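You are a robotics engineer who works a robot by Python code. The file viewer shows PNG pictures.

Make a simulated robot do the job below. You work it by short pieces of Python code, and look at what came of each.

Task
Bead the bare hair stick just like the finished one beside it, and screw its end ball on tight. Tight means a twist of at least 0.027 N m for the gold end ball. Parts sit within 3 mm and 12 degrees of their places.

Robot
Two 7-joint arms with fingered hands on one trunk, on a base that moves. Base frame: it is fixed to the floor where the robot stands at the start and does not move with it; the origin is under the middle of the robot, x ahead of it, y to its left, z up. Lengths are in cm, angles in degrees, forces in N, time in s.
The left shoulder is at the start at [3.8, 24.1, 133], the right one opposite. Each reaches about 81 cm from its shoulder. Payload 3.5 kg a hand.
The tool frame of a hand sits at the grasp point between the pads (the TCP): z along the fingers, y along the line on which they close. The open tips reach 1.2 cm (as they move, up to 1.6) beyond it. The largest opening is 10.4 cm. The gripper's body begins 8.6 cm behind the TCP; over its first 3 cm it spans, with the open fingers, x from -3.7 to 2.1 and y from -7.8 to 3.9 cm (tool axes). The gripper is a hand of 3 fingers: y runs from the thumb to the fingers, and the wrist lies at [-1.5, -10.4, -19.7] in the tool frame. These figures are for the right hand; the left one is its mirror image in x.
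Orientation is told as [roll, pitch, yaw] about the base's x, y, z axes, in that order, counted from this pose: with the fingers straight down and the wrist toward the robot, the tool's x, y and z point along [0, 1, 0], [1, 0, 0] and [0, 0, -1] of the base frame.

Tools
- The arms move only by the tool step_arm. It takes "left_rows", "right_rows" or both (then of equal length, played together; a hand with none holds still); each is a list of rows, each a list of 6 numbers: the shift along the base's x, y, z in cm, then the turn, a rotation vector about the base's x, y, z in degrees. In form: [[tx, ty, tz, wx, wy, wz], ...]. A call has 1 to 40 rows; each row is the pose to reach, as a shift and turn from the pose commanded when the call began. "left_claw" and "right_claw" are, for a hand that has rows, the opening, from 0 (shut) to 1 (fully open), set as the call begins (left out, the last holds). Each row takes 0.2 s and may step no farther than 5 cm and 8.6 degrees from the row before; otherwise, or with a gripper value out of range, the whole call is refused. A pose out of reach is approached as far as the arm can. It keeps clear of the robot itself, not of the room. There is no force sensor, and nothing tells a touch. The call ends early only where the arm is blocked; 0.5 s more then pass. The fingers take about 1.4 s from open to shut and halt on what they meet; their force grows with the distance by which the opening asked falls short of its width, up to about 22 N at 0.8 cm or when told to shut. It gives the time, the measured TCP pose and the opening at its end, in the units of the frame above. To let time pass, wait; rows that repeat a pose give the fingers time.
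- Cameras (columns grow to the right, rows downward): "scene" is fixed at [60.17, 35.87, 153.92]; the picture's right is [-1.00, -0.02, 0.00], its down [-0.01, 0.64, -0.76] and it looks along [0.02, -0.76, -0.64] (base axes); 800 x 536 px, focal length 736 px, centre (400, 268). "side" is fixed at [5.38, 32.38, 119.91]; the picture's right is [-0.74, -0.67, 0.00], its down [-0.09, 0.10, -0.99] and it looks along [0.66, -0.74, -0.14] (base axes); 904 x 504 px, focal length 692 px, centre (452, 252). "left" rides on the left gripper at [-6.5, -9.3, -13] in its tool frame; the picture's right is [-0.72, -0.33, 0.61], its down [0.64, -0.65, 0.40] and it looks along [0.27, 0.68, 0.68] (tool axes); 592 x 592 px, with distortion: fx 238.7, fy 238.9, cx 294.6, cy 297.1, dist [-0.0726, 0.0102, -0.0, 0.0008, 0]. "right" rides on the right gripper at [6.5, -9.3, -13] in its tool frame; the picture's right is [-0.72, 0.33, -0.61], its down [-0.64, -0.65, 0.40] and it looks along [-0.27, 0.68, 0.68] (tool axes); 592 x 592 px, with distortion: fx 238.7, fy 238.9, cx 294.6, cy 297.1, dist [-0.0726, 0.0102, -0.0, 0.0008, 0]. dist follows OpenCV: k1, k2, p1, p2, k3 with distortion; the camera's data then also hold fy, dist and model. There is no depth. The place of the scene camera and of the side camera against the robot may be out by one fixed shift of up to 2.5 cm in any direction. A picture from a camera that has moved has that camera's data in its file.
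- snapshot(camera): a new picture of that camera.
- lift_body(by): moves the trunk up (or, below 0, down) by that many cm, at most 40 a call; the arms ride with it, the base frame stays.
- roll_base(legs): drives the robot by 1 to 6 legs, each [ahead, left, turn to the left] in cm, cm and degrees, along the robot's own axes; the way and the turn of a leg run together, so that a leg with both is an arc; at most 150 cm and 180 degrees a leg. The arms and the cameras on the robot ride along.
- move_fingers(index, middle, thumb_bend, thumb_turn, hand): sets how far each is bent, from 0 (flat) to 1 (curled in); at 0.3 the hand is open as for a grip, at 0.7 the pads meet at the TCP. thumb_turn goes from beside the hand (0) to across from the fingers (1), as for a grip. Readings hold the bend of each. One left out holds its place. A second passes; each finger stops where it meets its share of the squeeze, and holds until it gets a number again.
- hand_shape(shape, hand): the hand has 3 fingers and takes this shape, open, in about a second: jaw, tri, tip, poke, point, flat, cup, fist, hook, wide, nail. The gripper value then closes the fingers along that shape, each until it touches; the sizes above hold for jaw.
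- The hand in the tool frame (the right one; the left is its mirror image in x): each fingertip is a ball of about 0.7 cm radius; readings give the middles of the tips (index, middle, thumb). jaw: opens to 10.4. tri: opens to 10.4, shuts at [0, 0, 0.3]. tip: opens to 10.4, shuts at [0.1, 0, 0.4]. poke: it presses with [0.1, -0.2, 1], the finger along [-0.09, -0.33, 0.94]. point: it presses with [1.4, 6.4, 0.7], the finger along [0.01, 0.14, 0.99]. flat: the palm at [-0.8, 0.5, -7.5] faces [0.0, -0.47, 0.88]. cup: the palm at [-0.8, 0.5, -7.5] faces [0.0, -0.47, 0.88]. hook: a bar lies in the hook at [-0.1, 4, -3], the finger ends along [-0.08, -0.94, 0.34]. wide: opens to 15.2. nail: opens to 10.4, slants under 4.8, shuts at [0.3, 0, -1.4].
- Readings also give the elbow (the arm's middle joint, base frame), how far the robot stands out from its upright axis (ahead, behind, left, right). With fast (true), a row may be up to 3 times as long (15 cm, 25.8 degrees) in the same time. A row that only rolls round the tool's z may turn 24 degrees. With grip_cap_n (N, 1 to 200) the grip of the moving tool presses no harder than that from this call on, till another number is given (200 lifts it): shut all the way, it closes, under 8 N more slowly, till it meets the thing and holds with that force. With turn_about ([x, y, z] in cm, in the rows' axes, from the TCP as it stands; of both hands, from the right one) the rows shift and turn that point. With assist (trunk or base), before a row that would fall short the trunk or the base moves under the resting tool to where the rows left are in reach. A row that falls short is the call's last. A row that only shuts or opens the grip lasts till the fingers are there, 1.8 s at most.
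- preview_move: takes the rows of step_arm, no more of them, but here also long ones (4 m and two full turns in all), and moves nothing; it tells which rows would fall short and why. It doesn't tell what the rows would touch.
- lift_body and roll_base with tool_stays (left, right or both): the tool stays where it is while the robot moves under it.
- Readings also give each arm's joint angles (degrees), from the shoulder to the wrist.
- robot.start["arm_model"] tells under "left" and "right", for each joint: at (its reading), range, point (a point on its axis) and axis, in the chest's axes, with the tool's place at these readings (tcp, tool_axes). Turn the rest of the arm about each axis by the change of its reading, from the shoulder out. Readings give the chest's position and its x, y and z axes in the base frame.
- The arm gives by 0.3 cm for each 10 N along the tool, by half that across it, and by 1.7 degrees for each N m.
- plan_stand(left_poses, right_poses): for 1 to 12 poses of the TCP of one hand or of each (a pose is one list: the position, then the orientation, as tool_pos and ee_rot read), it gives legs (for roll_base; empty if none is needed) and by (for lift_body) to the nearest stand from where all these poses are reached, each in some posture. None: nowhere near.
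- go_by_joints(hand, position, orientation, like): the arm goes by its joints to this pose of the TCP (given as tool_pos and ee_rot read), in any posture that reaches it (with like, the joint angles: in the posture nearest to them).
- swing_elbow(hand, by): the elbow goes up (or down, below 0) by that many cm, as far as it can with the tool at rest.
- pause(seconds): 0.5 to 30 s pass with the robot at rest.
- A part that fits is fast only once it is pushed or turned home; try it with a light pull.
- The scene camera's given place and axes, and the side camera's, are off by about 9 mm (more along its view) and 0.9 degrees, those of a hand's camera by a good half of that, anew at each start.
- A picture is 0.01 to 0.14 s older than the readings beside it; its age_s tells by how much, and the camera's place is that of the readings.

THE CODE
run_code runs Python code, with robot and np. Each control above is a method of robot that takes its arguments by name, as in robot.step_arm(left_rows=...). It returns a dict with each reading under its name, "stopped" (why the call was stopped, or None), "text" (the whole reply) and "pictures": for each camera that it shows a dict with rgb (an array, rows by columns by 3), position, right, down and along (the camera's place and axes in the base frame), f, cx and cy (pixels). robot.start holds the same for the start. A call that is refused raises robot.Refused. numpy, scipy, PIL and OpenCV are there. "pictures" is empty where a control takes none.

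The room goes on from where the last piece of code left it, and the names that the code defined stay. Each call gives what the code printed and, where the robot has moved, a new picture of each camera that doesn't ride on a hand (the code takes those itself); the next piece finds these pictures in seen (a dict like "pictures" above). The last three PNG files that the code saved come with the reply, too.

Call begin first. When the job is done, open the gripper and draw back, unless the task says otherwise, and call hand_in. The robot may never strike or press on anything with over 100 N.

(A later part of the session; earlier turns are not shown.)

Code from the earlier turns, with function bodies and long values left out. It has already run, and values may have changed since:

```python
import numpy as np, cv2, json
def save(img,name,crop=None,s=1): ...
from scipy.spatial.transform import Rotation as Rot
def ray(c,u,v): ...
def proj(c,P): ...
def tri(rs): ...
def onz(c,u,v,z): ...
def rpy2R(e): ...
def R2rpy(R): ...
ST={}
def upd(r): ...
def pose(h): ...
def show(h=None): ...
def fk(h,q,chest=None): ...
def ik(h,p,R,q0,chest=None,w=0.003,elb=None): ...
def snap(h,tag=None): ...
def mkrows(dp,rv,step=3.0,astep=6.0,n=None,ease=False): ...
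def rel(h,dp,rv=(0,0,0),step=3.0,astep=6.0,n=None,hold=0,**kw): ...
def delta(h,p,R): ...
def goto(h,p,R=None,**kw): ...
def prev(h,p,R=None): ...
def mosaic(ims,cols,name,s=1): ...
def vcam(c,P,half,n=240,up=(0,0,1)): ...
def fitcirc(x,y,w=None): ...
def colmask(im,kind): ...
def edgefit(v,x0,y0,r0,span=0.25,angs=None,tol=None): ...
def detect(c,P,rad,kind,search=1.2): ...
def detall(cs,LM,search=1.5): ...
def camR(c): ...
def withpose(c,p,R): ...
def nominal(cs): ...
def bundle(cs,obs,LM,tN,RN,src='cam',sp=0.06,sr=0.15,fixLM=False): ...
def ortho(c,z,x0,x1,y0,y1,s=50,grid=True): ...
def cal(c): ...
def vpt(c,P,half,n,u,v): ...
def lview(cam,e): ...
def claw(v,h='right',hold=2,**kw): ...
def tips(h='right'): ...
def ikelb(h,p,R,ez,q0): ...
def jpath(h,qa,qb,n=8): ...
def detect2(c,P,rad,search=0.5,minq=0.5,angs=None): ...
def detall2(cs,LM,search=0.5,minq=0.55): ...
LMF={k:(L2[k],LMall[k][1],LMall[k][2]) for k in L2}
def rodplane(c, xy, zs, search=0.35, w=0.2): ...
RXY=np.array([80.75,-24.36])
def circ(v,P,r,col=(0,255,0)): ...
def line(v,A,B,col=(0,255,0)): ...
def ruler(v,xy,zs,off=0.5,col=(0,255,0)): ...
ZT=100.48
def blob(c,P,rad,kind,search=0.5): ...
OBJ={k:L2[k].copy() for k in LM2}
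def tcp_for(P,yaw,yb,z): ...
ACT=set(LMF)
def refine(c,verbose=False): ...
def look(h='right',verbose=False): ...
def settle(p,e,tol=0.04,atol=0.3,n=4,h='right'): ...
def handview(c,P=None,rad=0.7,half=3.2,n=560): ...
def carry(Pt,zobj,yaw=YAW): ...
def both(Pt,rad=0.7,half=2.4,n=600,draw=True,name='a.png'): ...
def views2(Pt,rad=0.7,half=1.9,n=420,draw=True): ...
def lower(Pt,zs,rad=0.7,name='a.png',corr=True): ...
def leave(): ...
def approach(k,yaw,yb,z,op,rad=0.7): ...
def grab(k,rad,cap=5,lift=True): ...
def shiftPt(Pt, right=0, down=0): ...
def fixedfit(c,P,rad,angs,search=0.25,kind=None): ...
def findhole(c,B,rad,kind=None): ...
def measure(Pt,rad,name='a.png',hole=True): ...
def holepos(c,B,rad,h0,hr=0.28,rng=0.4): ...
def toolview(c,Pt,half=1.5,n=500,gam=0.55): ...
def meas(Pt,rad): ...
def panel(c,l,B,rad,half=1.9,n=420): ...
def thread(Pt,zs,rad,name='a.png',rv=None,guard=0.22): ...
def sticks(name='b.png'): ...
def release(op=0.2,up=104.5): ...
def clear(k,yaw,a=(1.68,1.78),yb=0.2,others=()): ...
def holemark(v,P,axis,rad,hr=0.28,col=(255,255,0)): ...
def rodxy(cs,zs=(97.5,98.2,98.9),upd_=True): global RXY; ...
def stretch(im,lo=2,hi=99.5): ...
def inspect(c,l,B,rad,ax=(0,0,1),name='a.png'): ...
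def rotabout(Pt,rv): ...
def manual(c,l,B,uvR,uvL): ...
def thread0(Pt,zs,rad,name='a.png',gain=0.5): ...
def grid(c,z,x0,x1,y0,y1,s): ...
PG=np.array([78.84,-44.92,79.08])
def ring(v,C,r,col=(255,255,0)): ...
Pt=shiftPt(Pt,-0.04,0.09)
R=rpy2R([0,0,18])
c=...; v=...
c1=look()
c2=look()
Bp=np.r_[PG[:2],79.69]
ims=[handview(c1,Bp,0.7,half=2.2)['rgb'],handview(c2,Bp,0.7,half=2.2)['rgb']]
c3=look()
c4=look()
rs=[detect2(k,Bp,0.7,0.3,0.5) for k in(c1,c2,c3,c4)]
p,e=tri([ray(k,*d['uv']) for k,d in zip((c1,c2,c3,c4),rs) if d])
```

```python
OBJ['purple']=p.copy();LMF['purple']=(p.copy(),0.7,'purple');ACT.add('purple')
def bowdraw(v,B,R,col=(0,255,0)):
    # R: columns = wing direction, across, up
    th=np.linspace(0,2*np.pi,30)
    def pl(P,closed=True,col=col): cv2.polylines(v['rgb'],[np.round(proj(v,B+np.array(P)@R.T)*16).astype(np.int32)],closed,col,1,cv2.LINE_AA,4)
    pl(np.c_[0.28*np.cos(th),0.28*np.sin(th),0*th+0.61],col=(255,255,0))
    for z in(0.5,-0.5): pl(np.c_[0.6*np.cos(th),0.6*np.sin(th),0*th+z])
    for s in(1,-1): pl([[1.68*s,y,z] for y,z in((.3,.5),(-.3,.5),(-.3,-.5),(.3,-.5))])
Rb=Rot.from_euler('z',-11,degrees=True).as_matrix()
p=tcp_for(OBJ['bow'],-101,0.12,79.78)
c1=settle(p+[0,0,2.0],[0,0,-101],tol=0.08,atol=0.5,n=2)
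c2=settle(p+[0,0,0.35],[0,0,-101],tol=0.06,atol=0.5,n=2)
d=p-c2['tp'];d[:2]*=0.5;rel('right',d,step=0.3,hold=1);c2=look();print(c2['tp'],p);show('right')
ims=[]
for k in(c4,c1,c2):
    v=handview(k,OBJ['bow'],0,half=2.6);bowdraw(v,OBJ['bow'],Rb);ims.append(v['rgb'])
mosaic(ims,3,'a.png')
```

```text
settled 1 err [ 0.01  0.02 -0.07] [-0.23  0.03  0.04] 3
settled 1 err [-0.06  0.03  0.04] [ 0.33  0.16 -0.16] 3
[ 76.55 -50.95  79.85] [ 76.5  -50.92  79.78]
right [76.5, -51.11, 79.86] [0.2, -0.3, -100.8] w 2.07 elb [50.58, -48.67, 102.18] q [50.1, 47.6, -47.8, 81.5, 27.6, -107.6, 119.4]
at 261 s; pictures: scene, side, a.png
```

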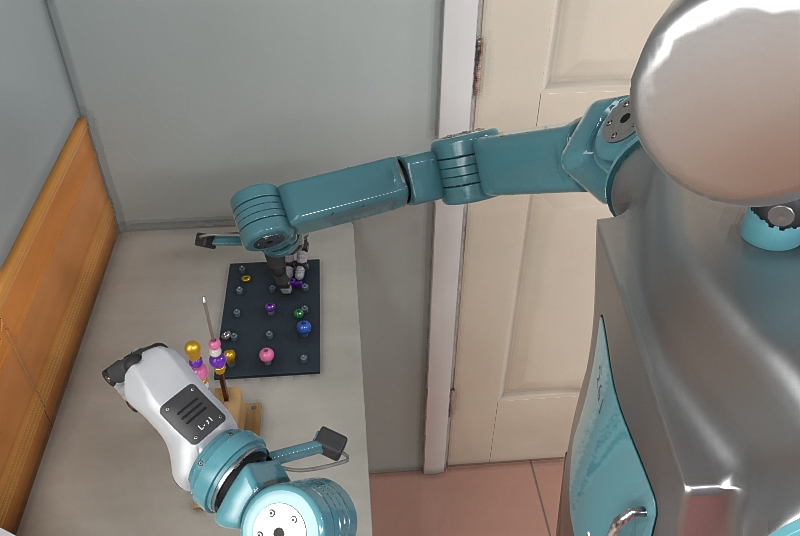

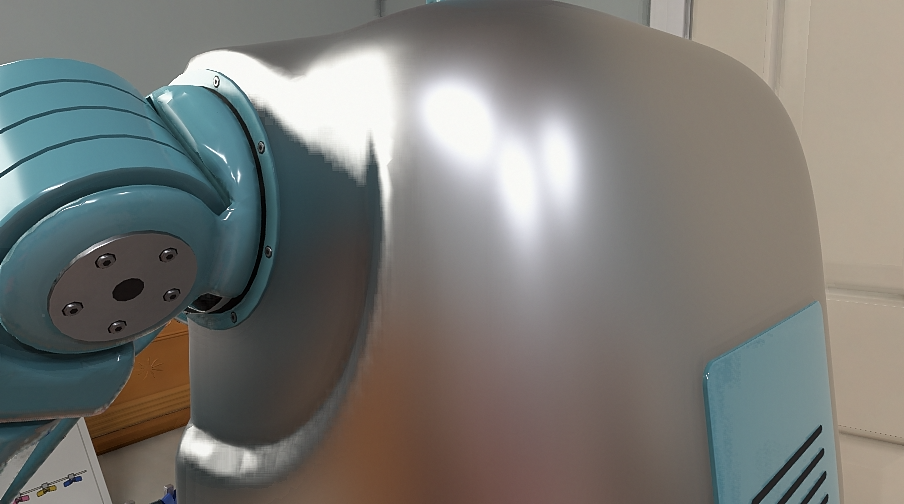

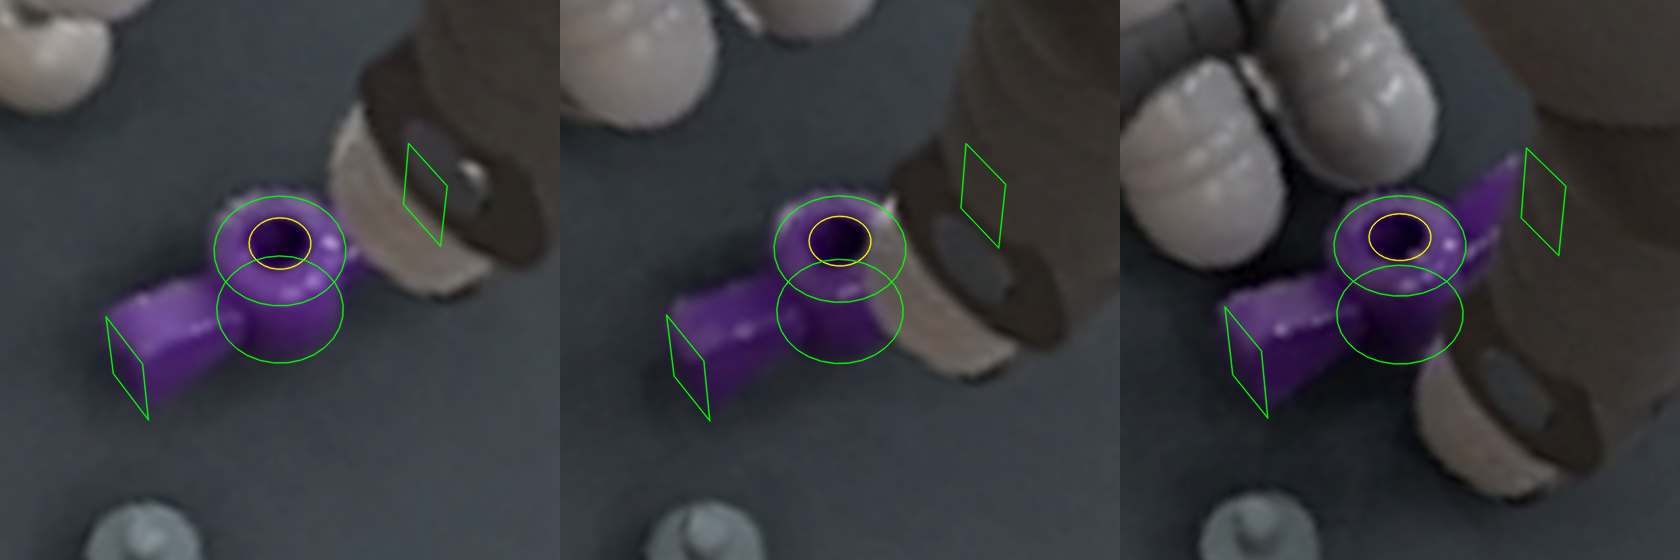

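```python
rel('right',[0,0,-0.06],hold=1)
claw(0.0,hold=8,grip_cap_n=4);print(ST['right_gripper_width'],ST['right_fingertips'])
c1=look();Pt=c1['tR'].T@(OBJ['bow']-c1['tp']);RbT=c1['tR'].T@Rb;print(Pt)
rel('right',[0,0,0.5],step=0.25,hold=1);c2=look();print(ST['right_gripper_width'],ST['right_fingertips'])
ims=[]
for k in(c1,c2):
    Q=k['tp']+k['tR']@Pt;v=handview(k,Q,0,half=2.4,n=600);v['rgb']=stretch(v['rgb'].astype(float));bowdraw(v,Q,k['tR']@RbT);ims.append(v['rgb'])
mosaic(ims,2,'a.png')
```

```text
0.38 [[0.99, 0.87, 0.44], [-0.8, 1.15, 0.36], [0.04, -1.02, 0.23]]
[-0.03  0.13  0.71]
0.38 [[0.99, 0.87, 0.44], [-0.8, 1.15, 0.36], [0.04, -1.02, 0.23]]
at 265 s; pictures: scene, side, a.png
```

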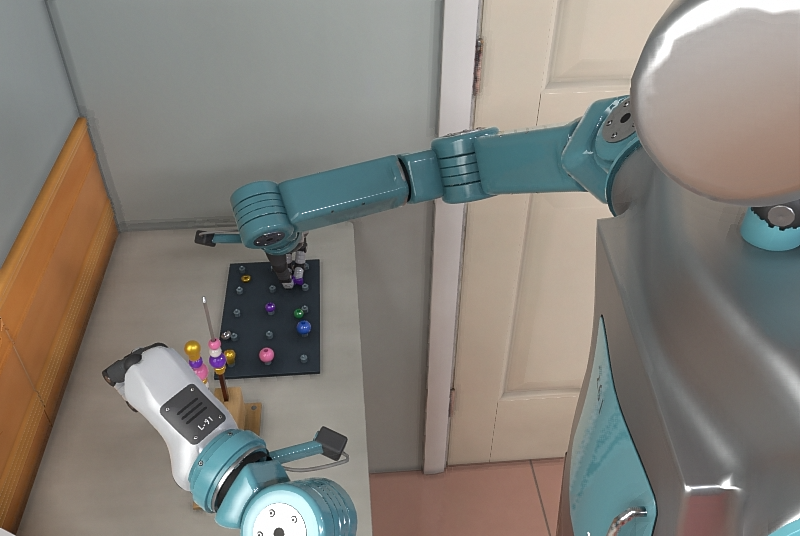

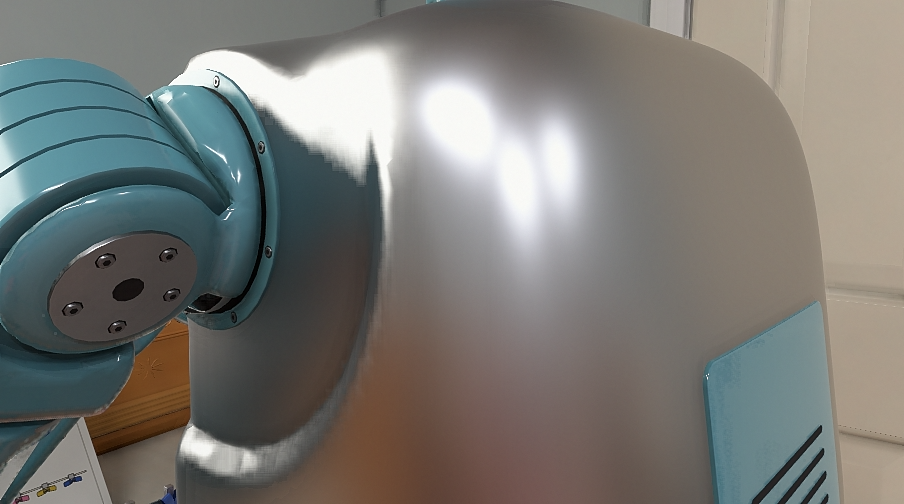

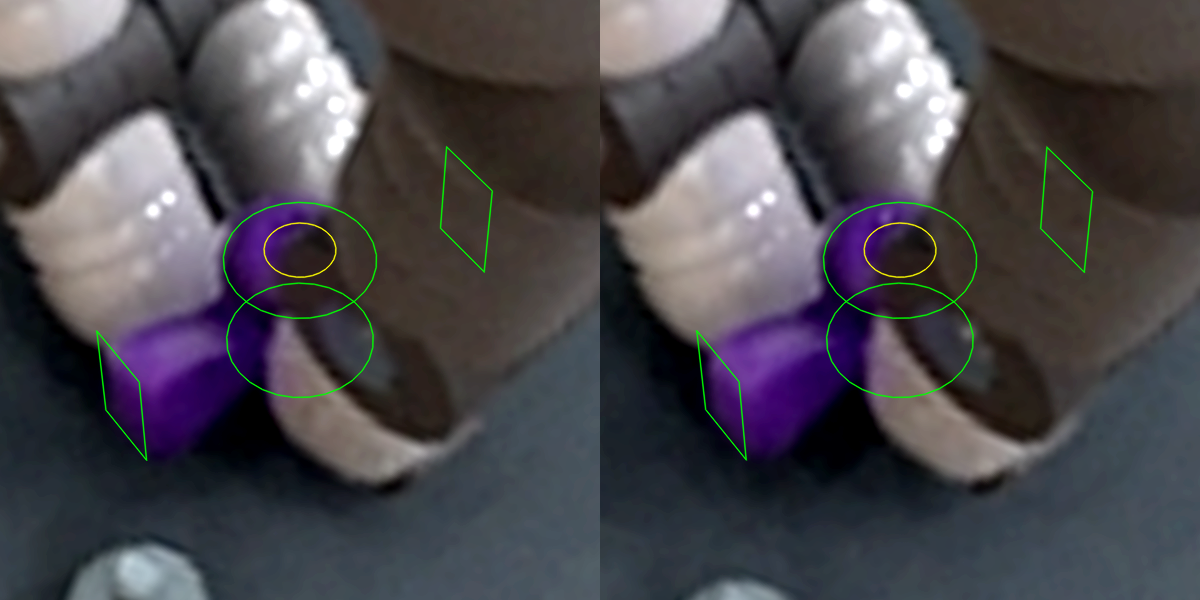

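```python
rel('right',[0,0,2.5],step=0.8);goto('right',[77,-48,85],[0,0,-30],astep=5)
c=carry(Pt,102.2,yaw=8);show('right')
def bowinspect(Pt,RbT,name='a.png',half=2.2):
    c=look();l=look('left');Q=c['tp']+c['tR']@Pt;raw=[];ims=[]
    for k in(c,l):
        v=vcam(k,Q,half,560);v['rgb']=stretch((v['rgb']/255.)**0.7*255);raw.append(v['rgb'].copy());bowdraw(v,Q,c['tR']@RbT);ims.append(v['rgb'])
    sc=robot.snapshot(camera='scene')['pictures']['scene']['rgb'];u,w=204,int(round(297-(Q[2]-ZT)*7.2))
    mosaic(raw+[cv2.resize(sc[w-20:w+20,u-20:u+20],(560,560),interpolation=cv2.INTER_CUBIC)]+ims,3,name);return c,l,Q
c,l,Q=bowinspect(Pt,RbT);rodxy([c,l]);print(Q)
```

```text
settled 2 err [ 0.08 -0.02 -0.1 ] [-0.04  0.16 -0.23] 9
right [80.52, -24.34, 103.04] [0.0, -0.1, 8.2] w 0.5 elb [56.1, -48.2, 110.34] q [76.9, 46.1, -51.3, 114.6, 55.5, -92.2, 46.5]
  rod off [-0.07 -0.06 -0.05]
  rod off [-0.07 -0.07 -0.06]
rod [ 80.77 -24.33]
[ 80.63 -24.35 102.3 ]
at 276 s; pictures: scene, side, a.png
```

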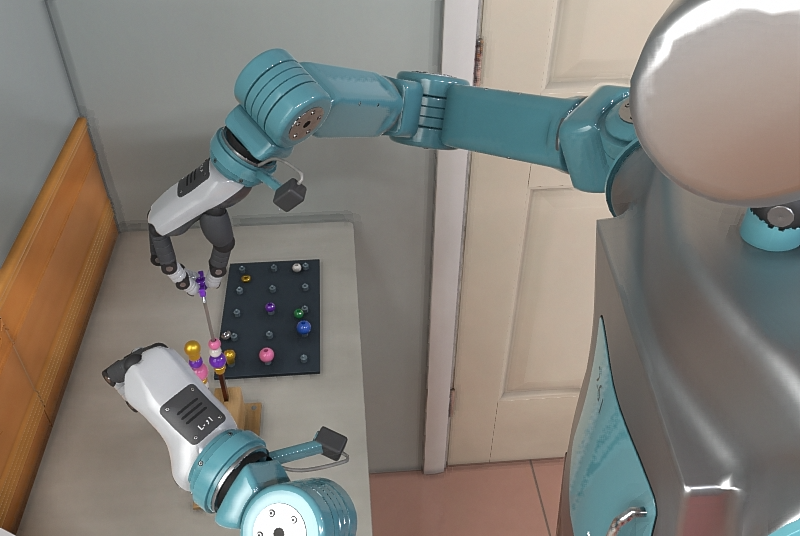

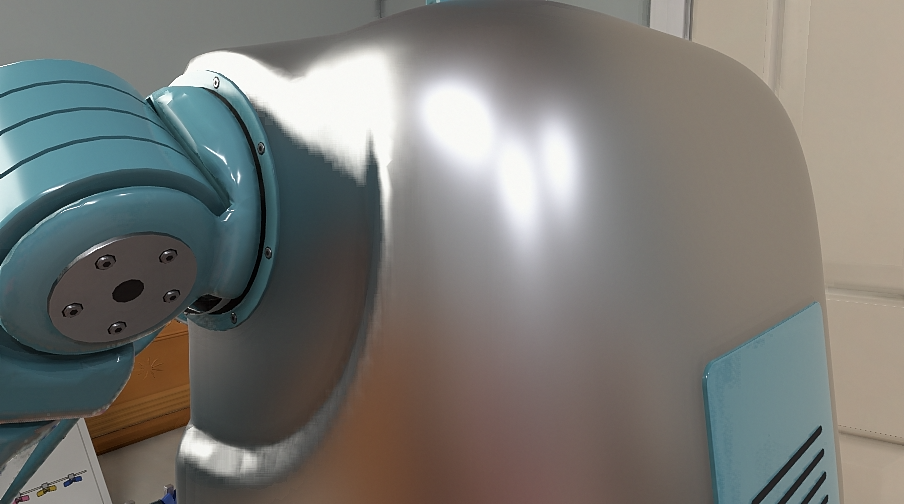

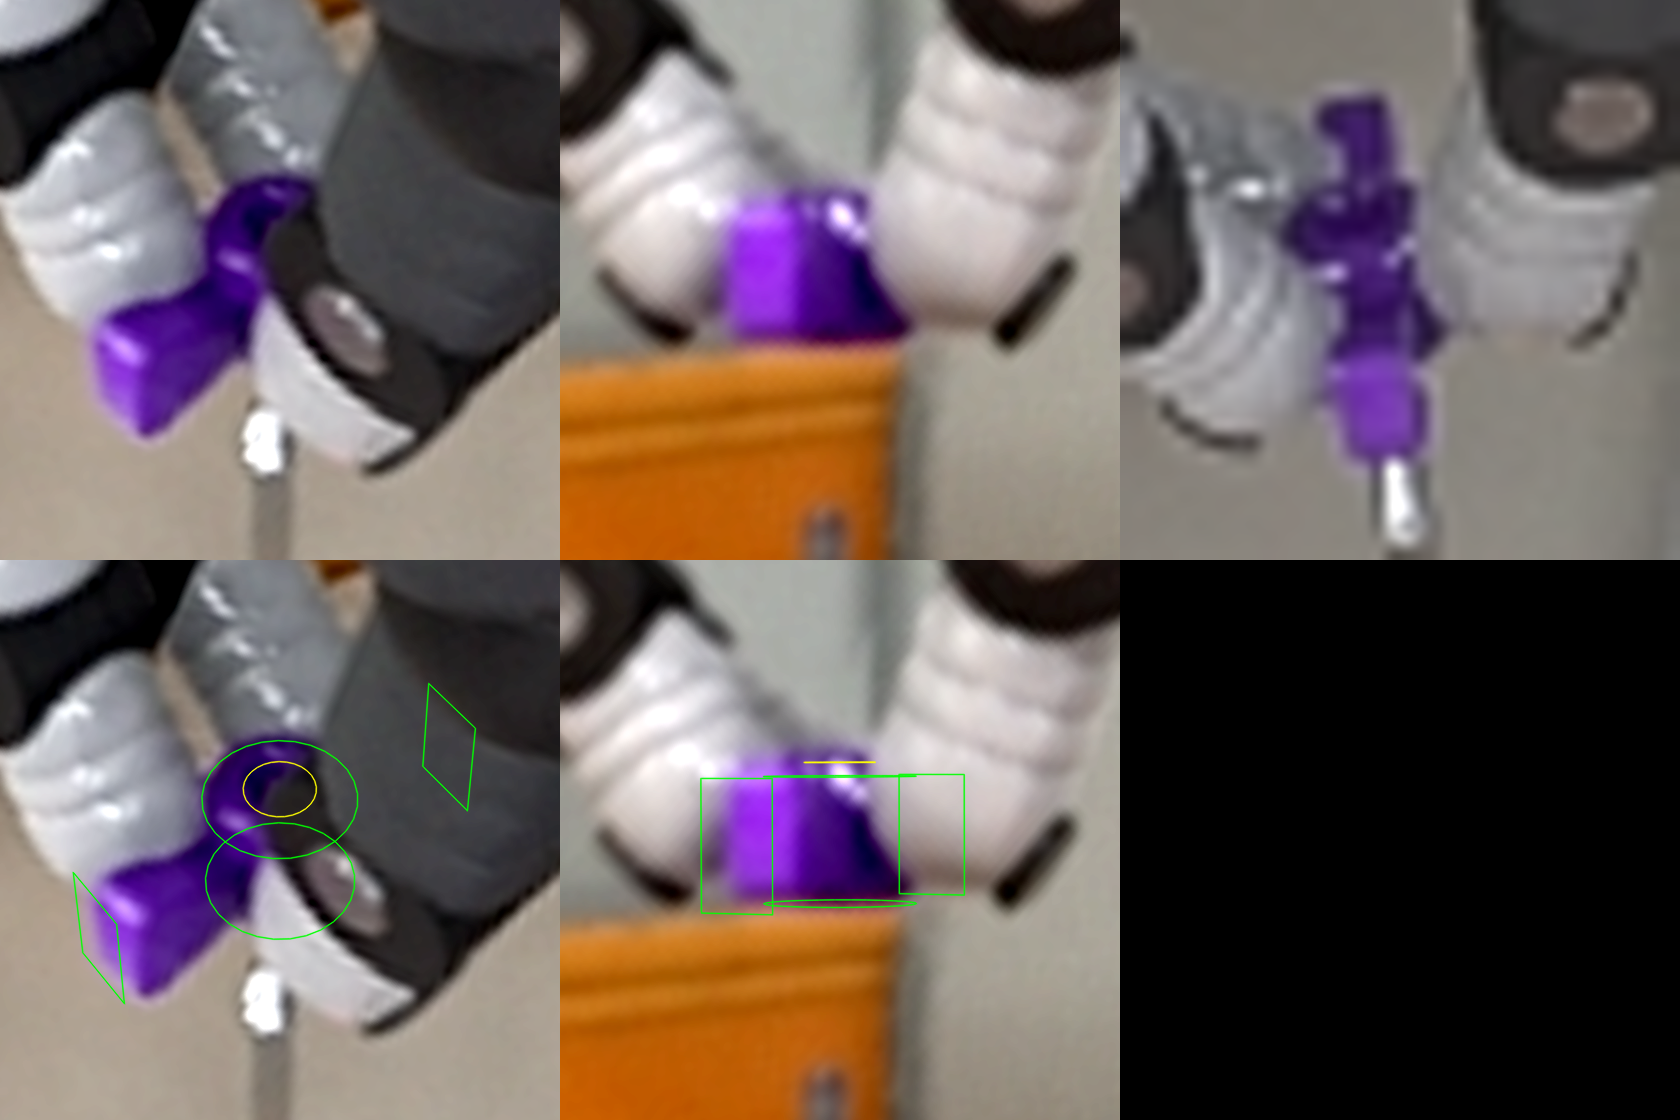

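```python
vR=vcam(c,Q,2.2,560);vL=vcam(l,Q,2.2,560)
top,e1=tri([ray(vR,281,223),ray(vL,838-560,187)]);wing,e2=tri([ray(vR,122,375),ray(vL,763-560,270)])
ctr=top-[0,0,0.61];w=wing-ctr;az=np.degrees(np.arctan2(w[1],w[0]));print(ctr,e1,w,e2,az)
Pt=c['tR'].T@(ctr-c['tp']);RbT=c['tR'].T@Rot.from_euler('z',az,degrees=True).as_matrix();print(Pt)
rotabout(Pt,[0,0,95.7-az])
def threadbow(zs,name='a.png'):
    top=[];bot=[];c=look();B=c['tp']+c['tR']@Pt
    for z in zs:
        d=np.r_[RXY,z]-B
        if np.linalg.norm(d[:2])<0.14: d[:2]*=0.5
        rel('right',d,step=0.2,hold=1)
        c=look();l=look('left');B=c['tp']+c['tR']@Pt
        for k,o in((c,top),(l,bot)):
            v=vcam(k,np.r_[RXY,B[2]-0.3],2.0,440);v['rgb']=stretch((v['rgb']/255.)**0.7*255);bowdraw(v,B,c['tR']@RbT);line(v,np.r_[RXY,B[2]-1.7],np.r_[RXY,B[2]-3.5],(0,255,255));o.append(v['rgb'])
        print(z,B,ST['right_gripper_width'],ST['right_fingertips'])
    mosaic(top+bot,len(zs),name)
threadbow([101.5,101.25,100.85])
```

```text
[ 80.61 -24.33 102.41] [0.02, 0.02] [-0.36  1.51  0.01] [0.0, 0.0] 103.42923946760011
[-0.01  0.11  0.6 ]
101.5 [ 80.74 -24.28 101.44] 0.5 [[0.79, 0.81, 0.38], [-0.94, 1.02, 0.36], [0.04, -1.1, 0.37]]
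101.25 [ 80.76 -24.31 101.29] 0.5 [[0.79, 0.81, 0.38], [-0.94, 1.02, 0.36], [0.04, -1.1, 0.37]]
100.85 [ 80.75 -24.31 100.86] 0.5 [[0.79, 0.81, 0.38], [-0.94, 1.02, 0.36], [0.04, -1.1, 0.37]]
at 280 s; pictures: scene, side, a.png
```

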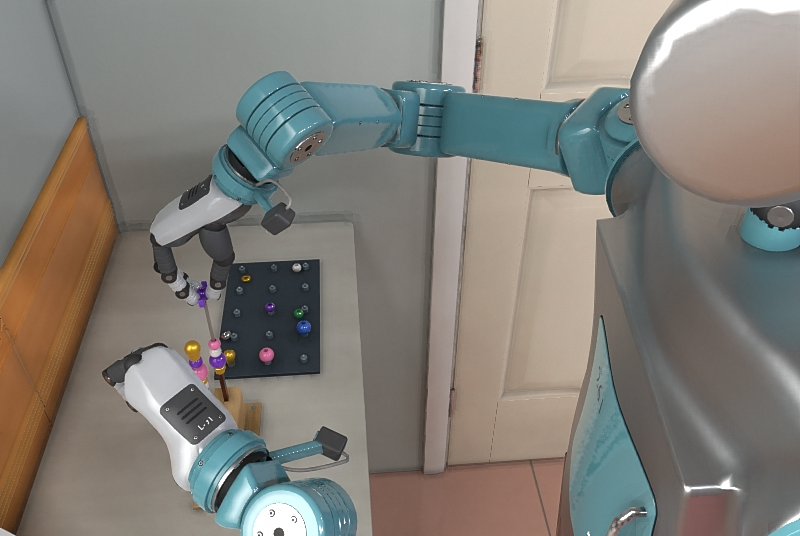

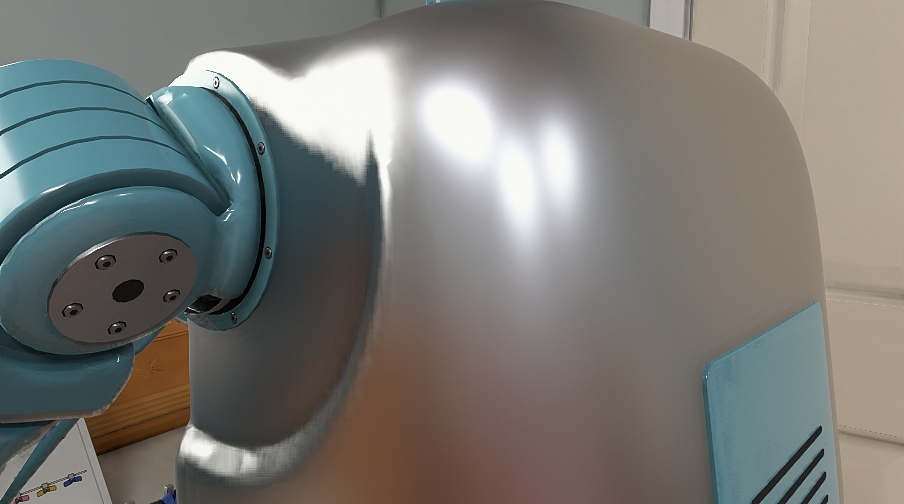

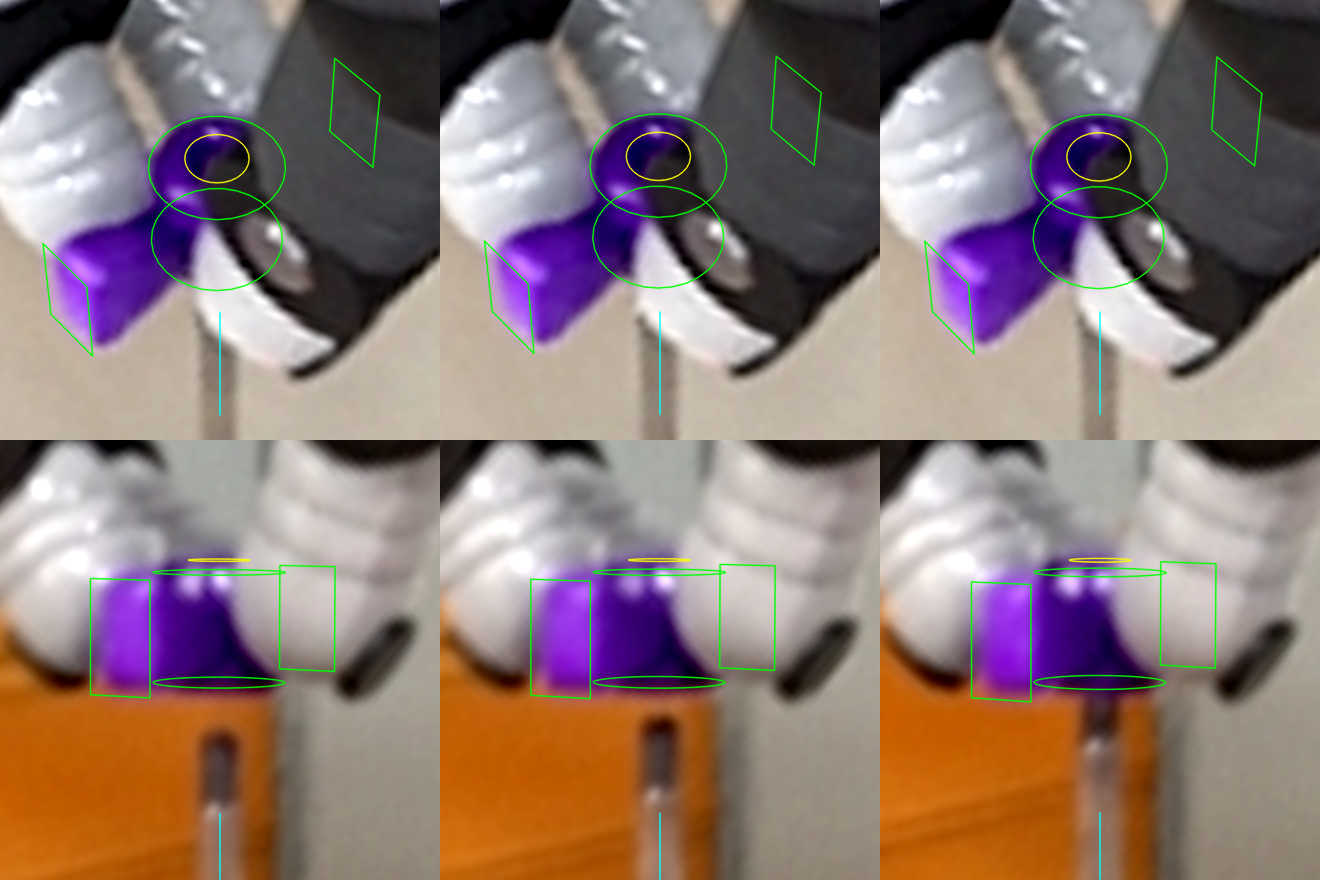

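```python
threadbow([100.3,99.5,98.2],'b.png')
threadbow([96.8,95.6,94.65],'a.png')
```

```text
100.3 [ 80.76 -24.38 100.28] 0.5 [[0.79, 0.81, 0.38], [-0.94, 1.02, 0.36], [0.04, -1.1, 0.37]]
99.5 [ 80.79 -24.27  99.49] 0.5 [[0.84, 0.8, 0.35], [-0.94, 1.02, 0.36], [0.04, -1.1, 0.37]]
98.2 [ 80.8  -24.41  98.21] 0.5 [[0.84, 0.8, 0.35], [-0.94, 1.02, 0.36], [0.04, -1.1, 0.37]]
96.8 [ 80.83 -24.29  96.78] 0.5 [[0.84, 0.8, 0.35], [-0.94, 1.02, 0.36], [0.04, -1.1, 0.37]]
95.6 [ 80.69 -24.28  95.65] 0.5 [[0.84, 0.8, 0.35], [-0.94, 1.02, 0.36], [0.04, -1.1, 0.37]]
94.65 [ 80.82 -24.35  94.54] 0.5 [[0.84, 0.8, 0.35], [-0.94, 1.02, 0.36], [0.04, -1.1, 0.37]]
at 288 s; pictures: scene, side, b.png, a.png
```

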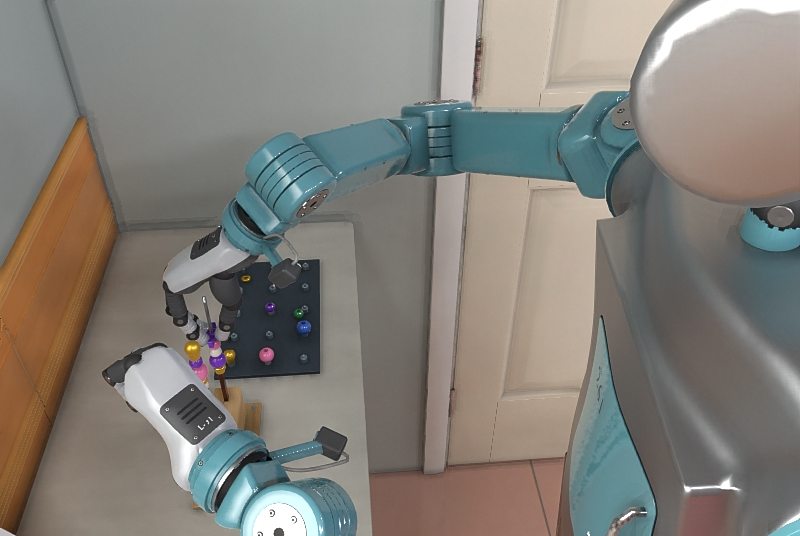

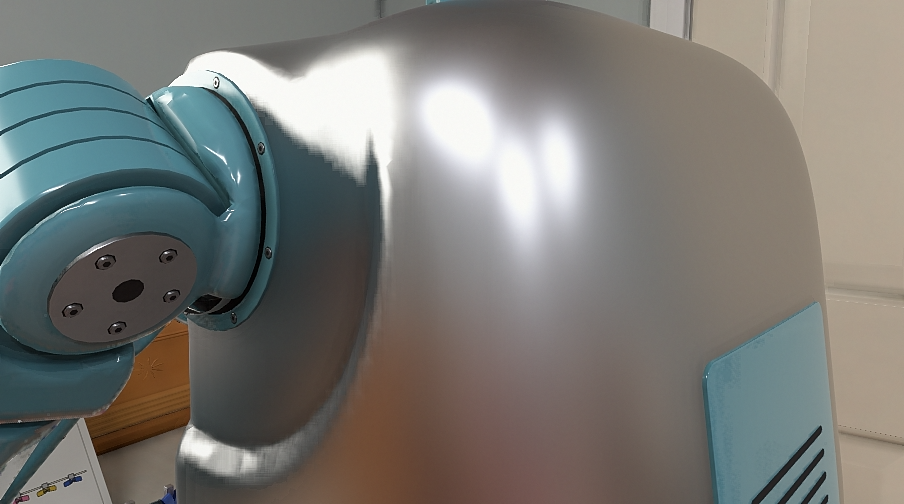

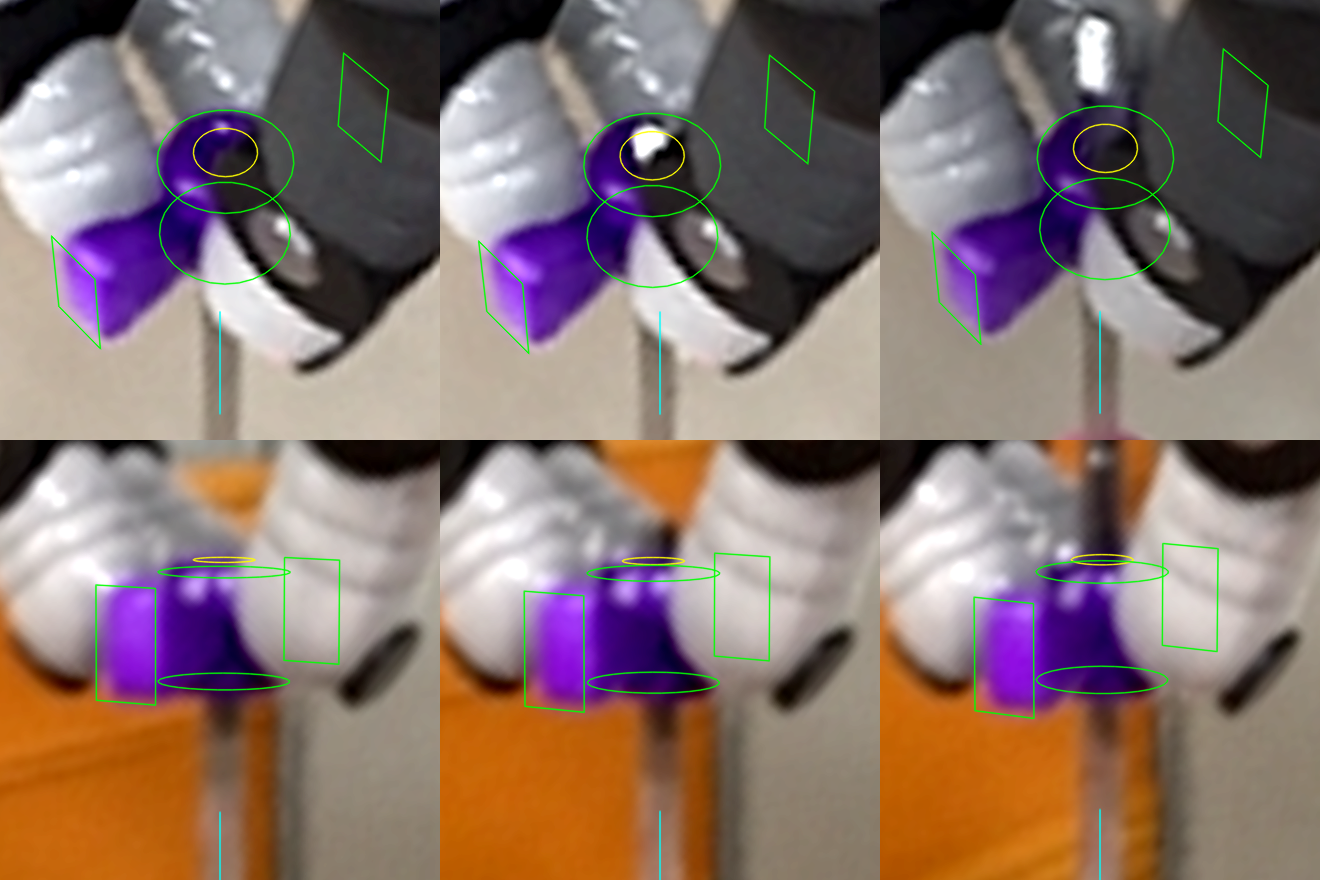

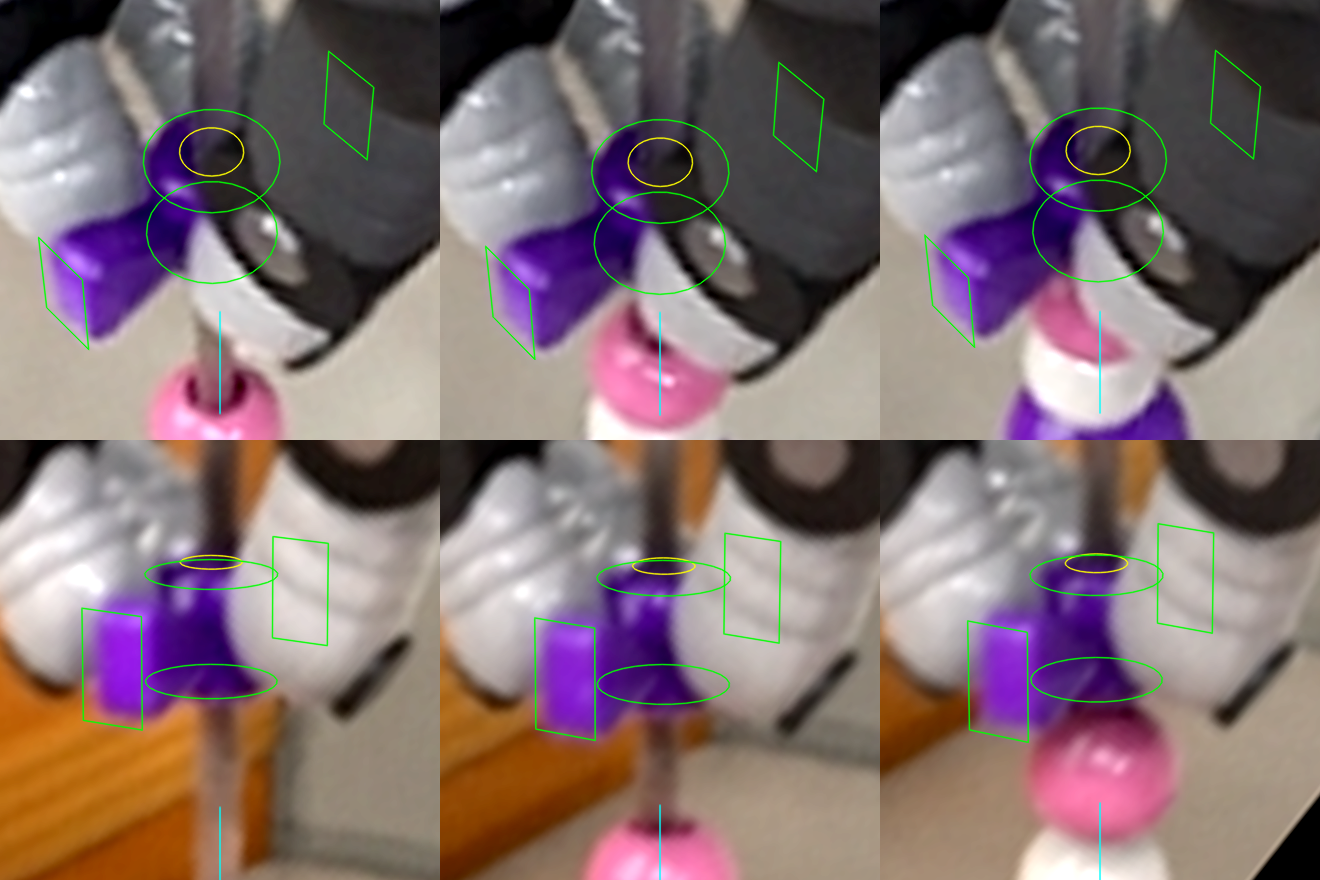

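```python
release(0.22)
c=approach('white1',-43,0.12,79.78,0.19,0.7)
```

```text
settled 1 err [0.02 0.04 0.04] [ 0.32 -0.06  0.28] 3
settled 1 err [-0.01 -0.03  0.05] [-0.36 -0.08  0.2 ] 2
at [ 76.05 -54.66  79.93] want [ 76.05 -54.67  79.78] [  0.2    0.3  -43.22] elbow [42.33, -56.31, 108.69]
at 302 s; pictures: scene, side, b.png, a.png
```

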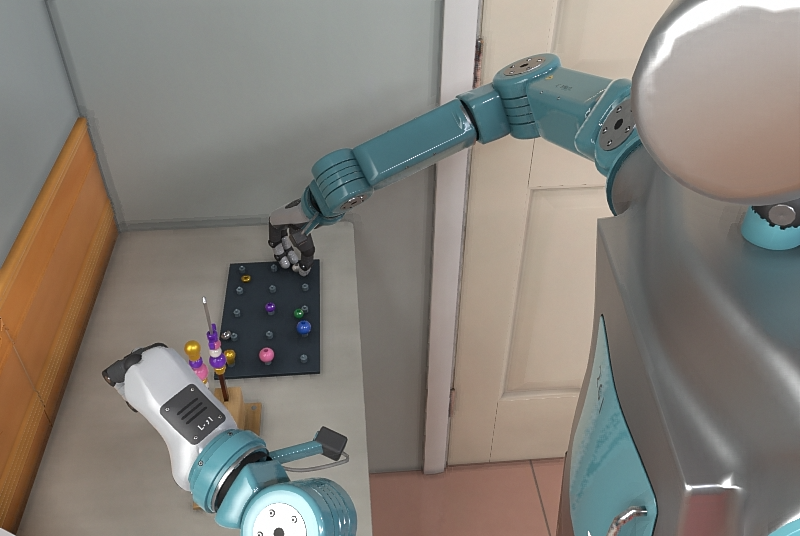

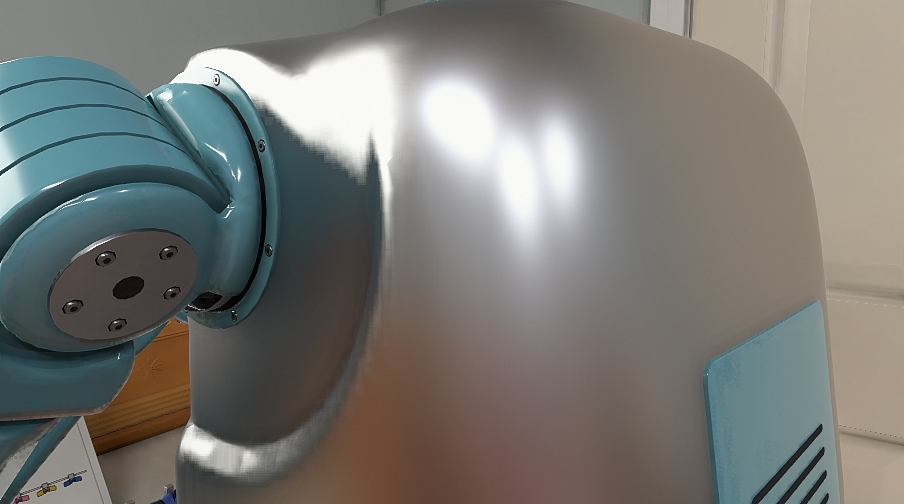

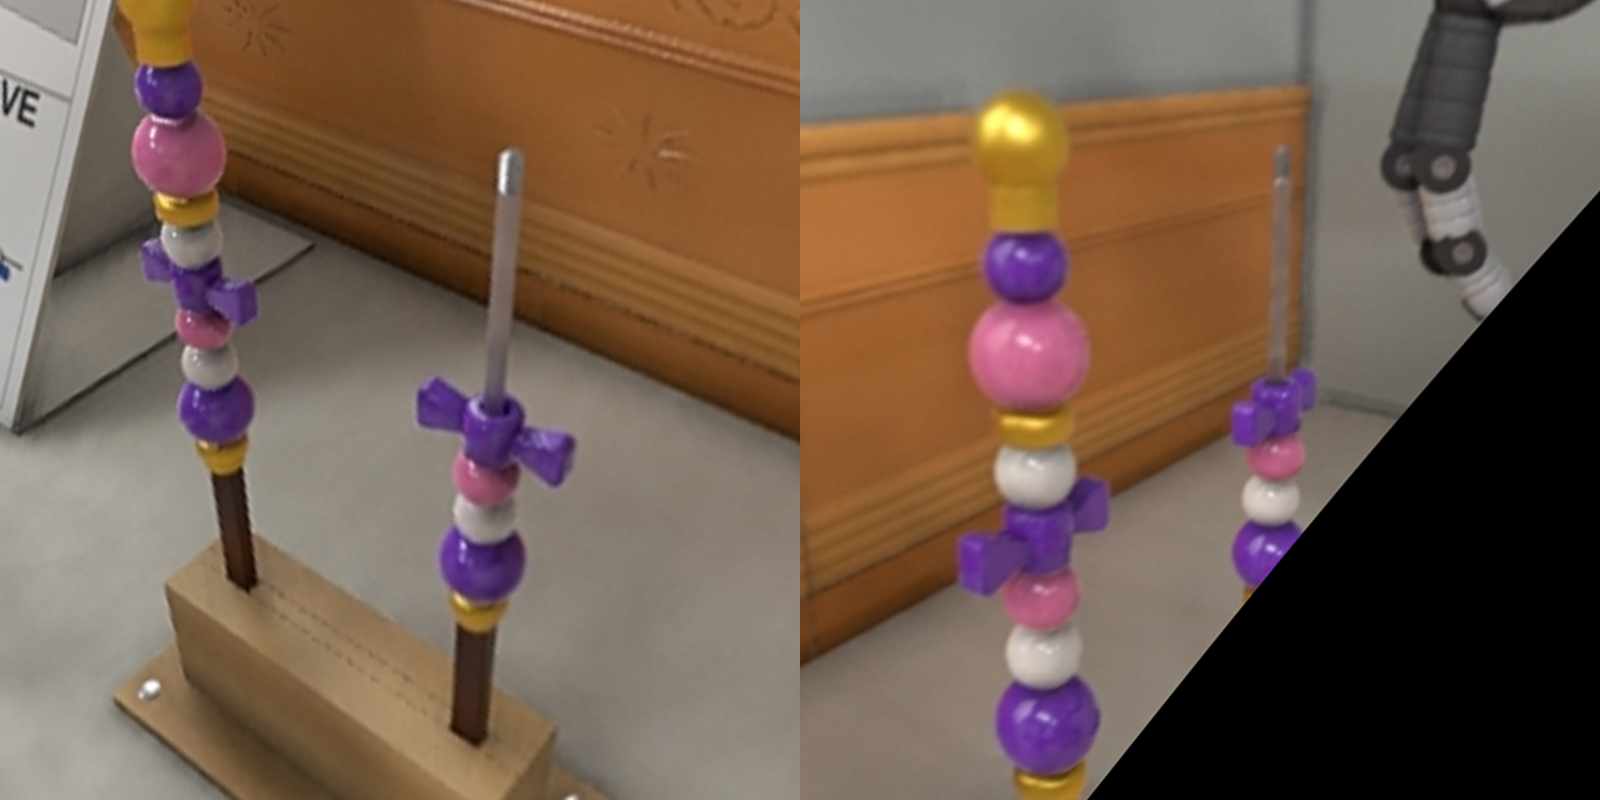

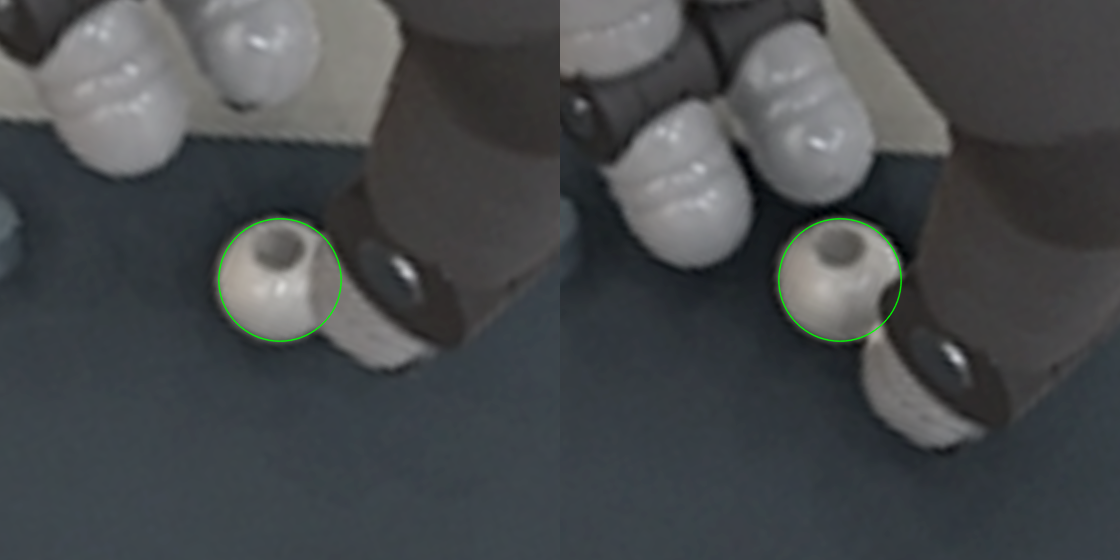

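```python
rel('right',[0,0,-0.15],hold=1);c=look();print(c['tp'])
Pt=grab('white1',0.7,cap=4)
```

```text
[ 76.06 -54.66  79.81]
0.37 [[0.86, 0.96, 0.38], [-0.85, 1.01, 0.39], [0.07, -1.1, 0.3]]
0.36 [[0.86, 0.96, 0.38], [-0.85, 1.01, 0.39], [0.07, -1.1, 0.3]]
Pt [-0.01  0.14  0.66]
at 307 s; pictures: scene, side, a.png
```

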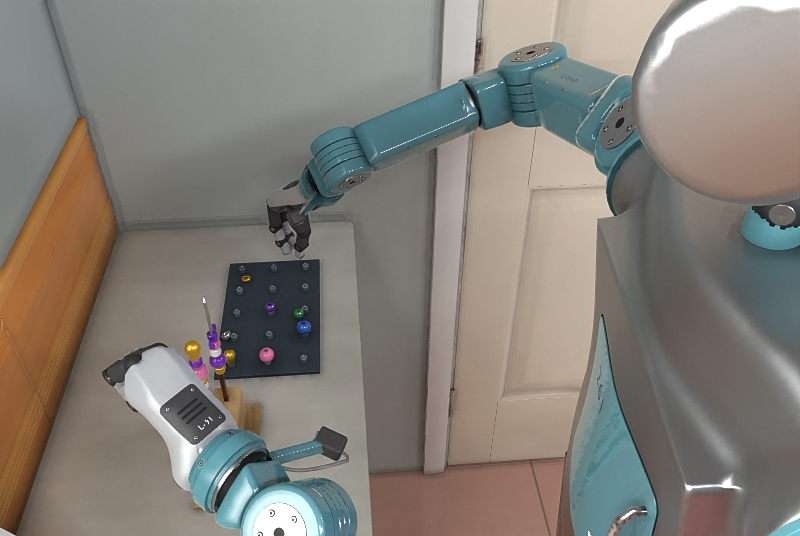

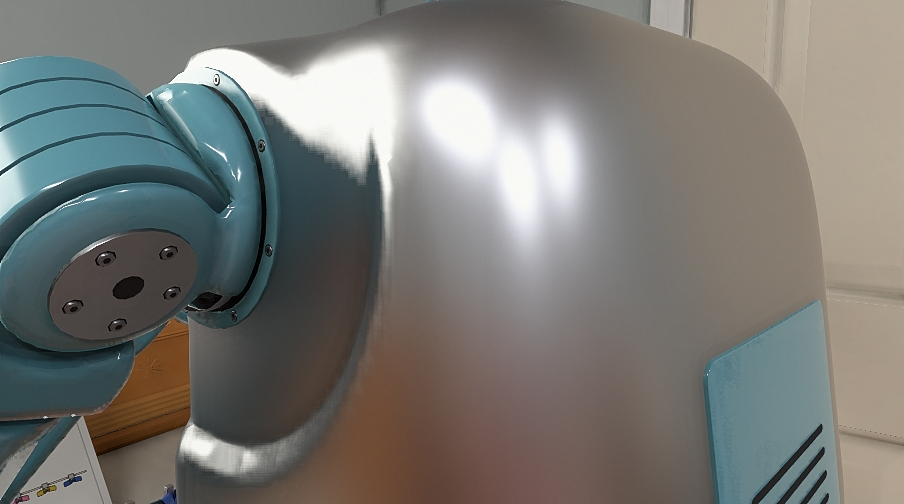

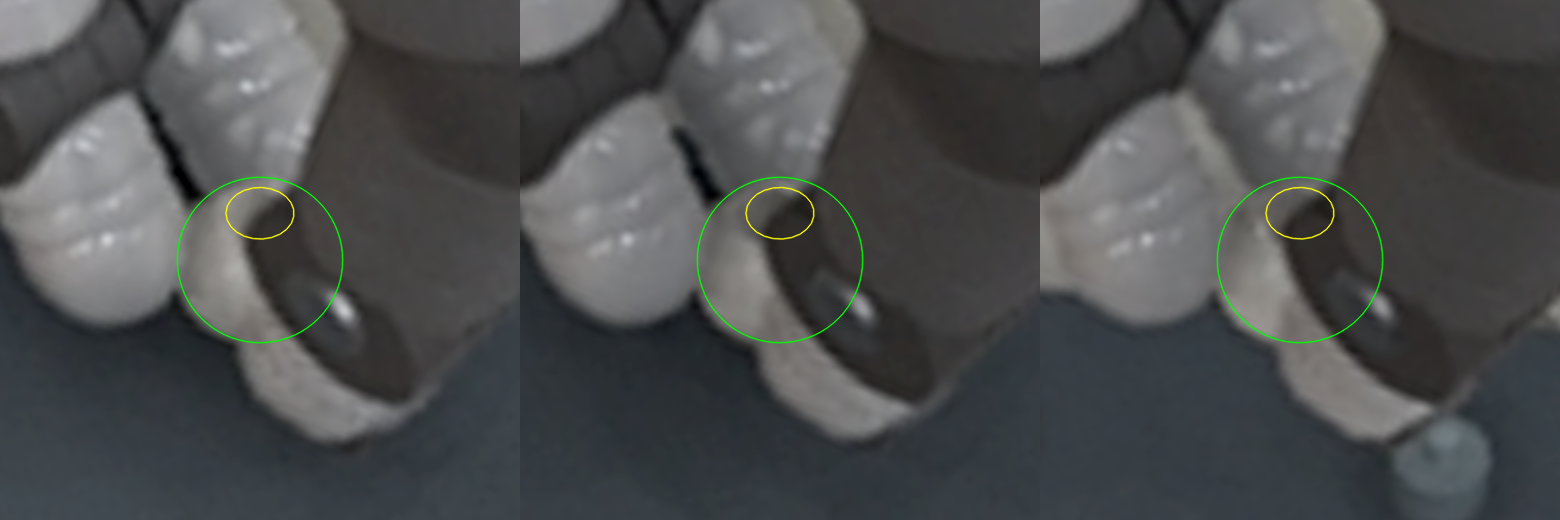

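```python
Pt=shiftPt(Pt,-0.02,0.03)
goto('right',[77,-50,86],[0,0,-20])
c=carry(Pt,102.1)
c=look();l=look('left');rodxy([c,l]);B=c['tp']+c['tR']@Pt;print(B,Pt)
inspect(c,l,B,0.7)
```

```text
settled 2 err [ 0.03 -0.02  0.09] [-0.05 -0.1  -0.02] 6
  rod off [-0.06 -0.05 -0.06]
  rod off [ 0.   -0.01  0.  ]
rod [ 80.72 -24.27]
[ 80.73 -24.31 102.01] [0.03 0.12 0.66]
at 315 s; pictures: scene, side, a.png
```

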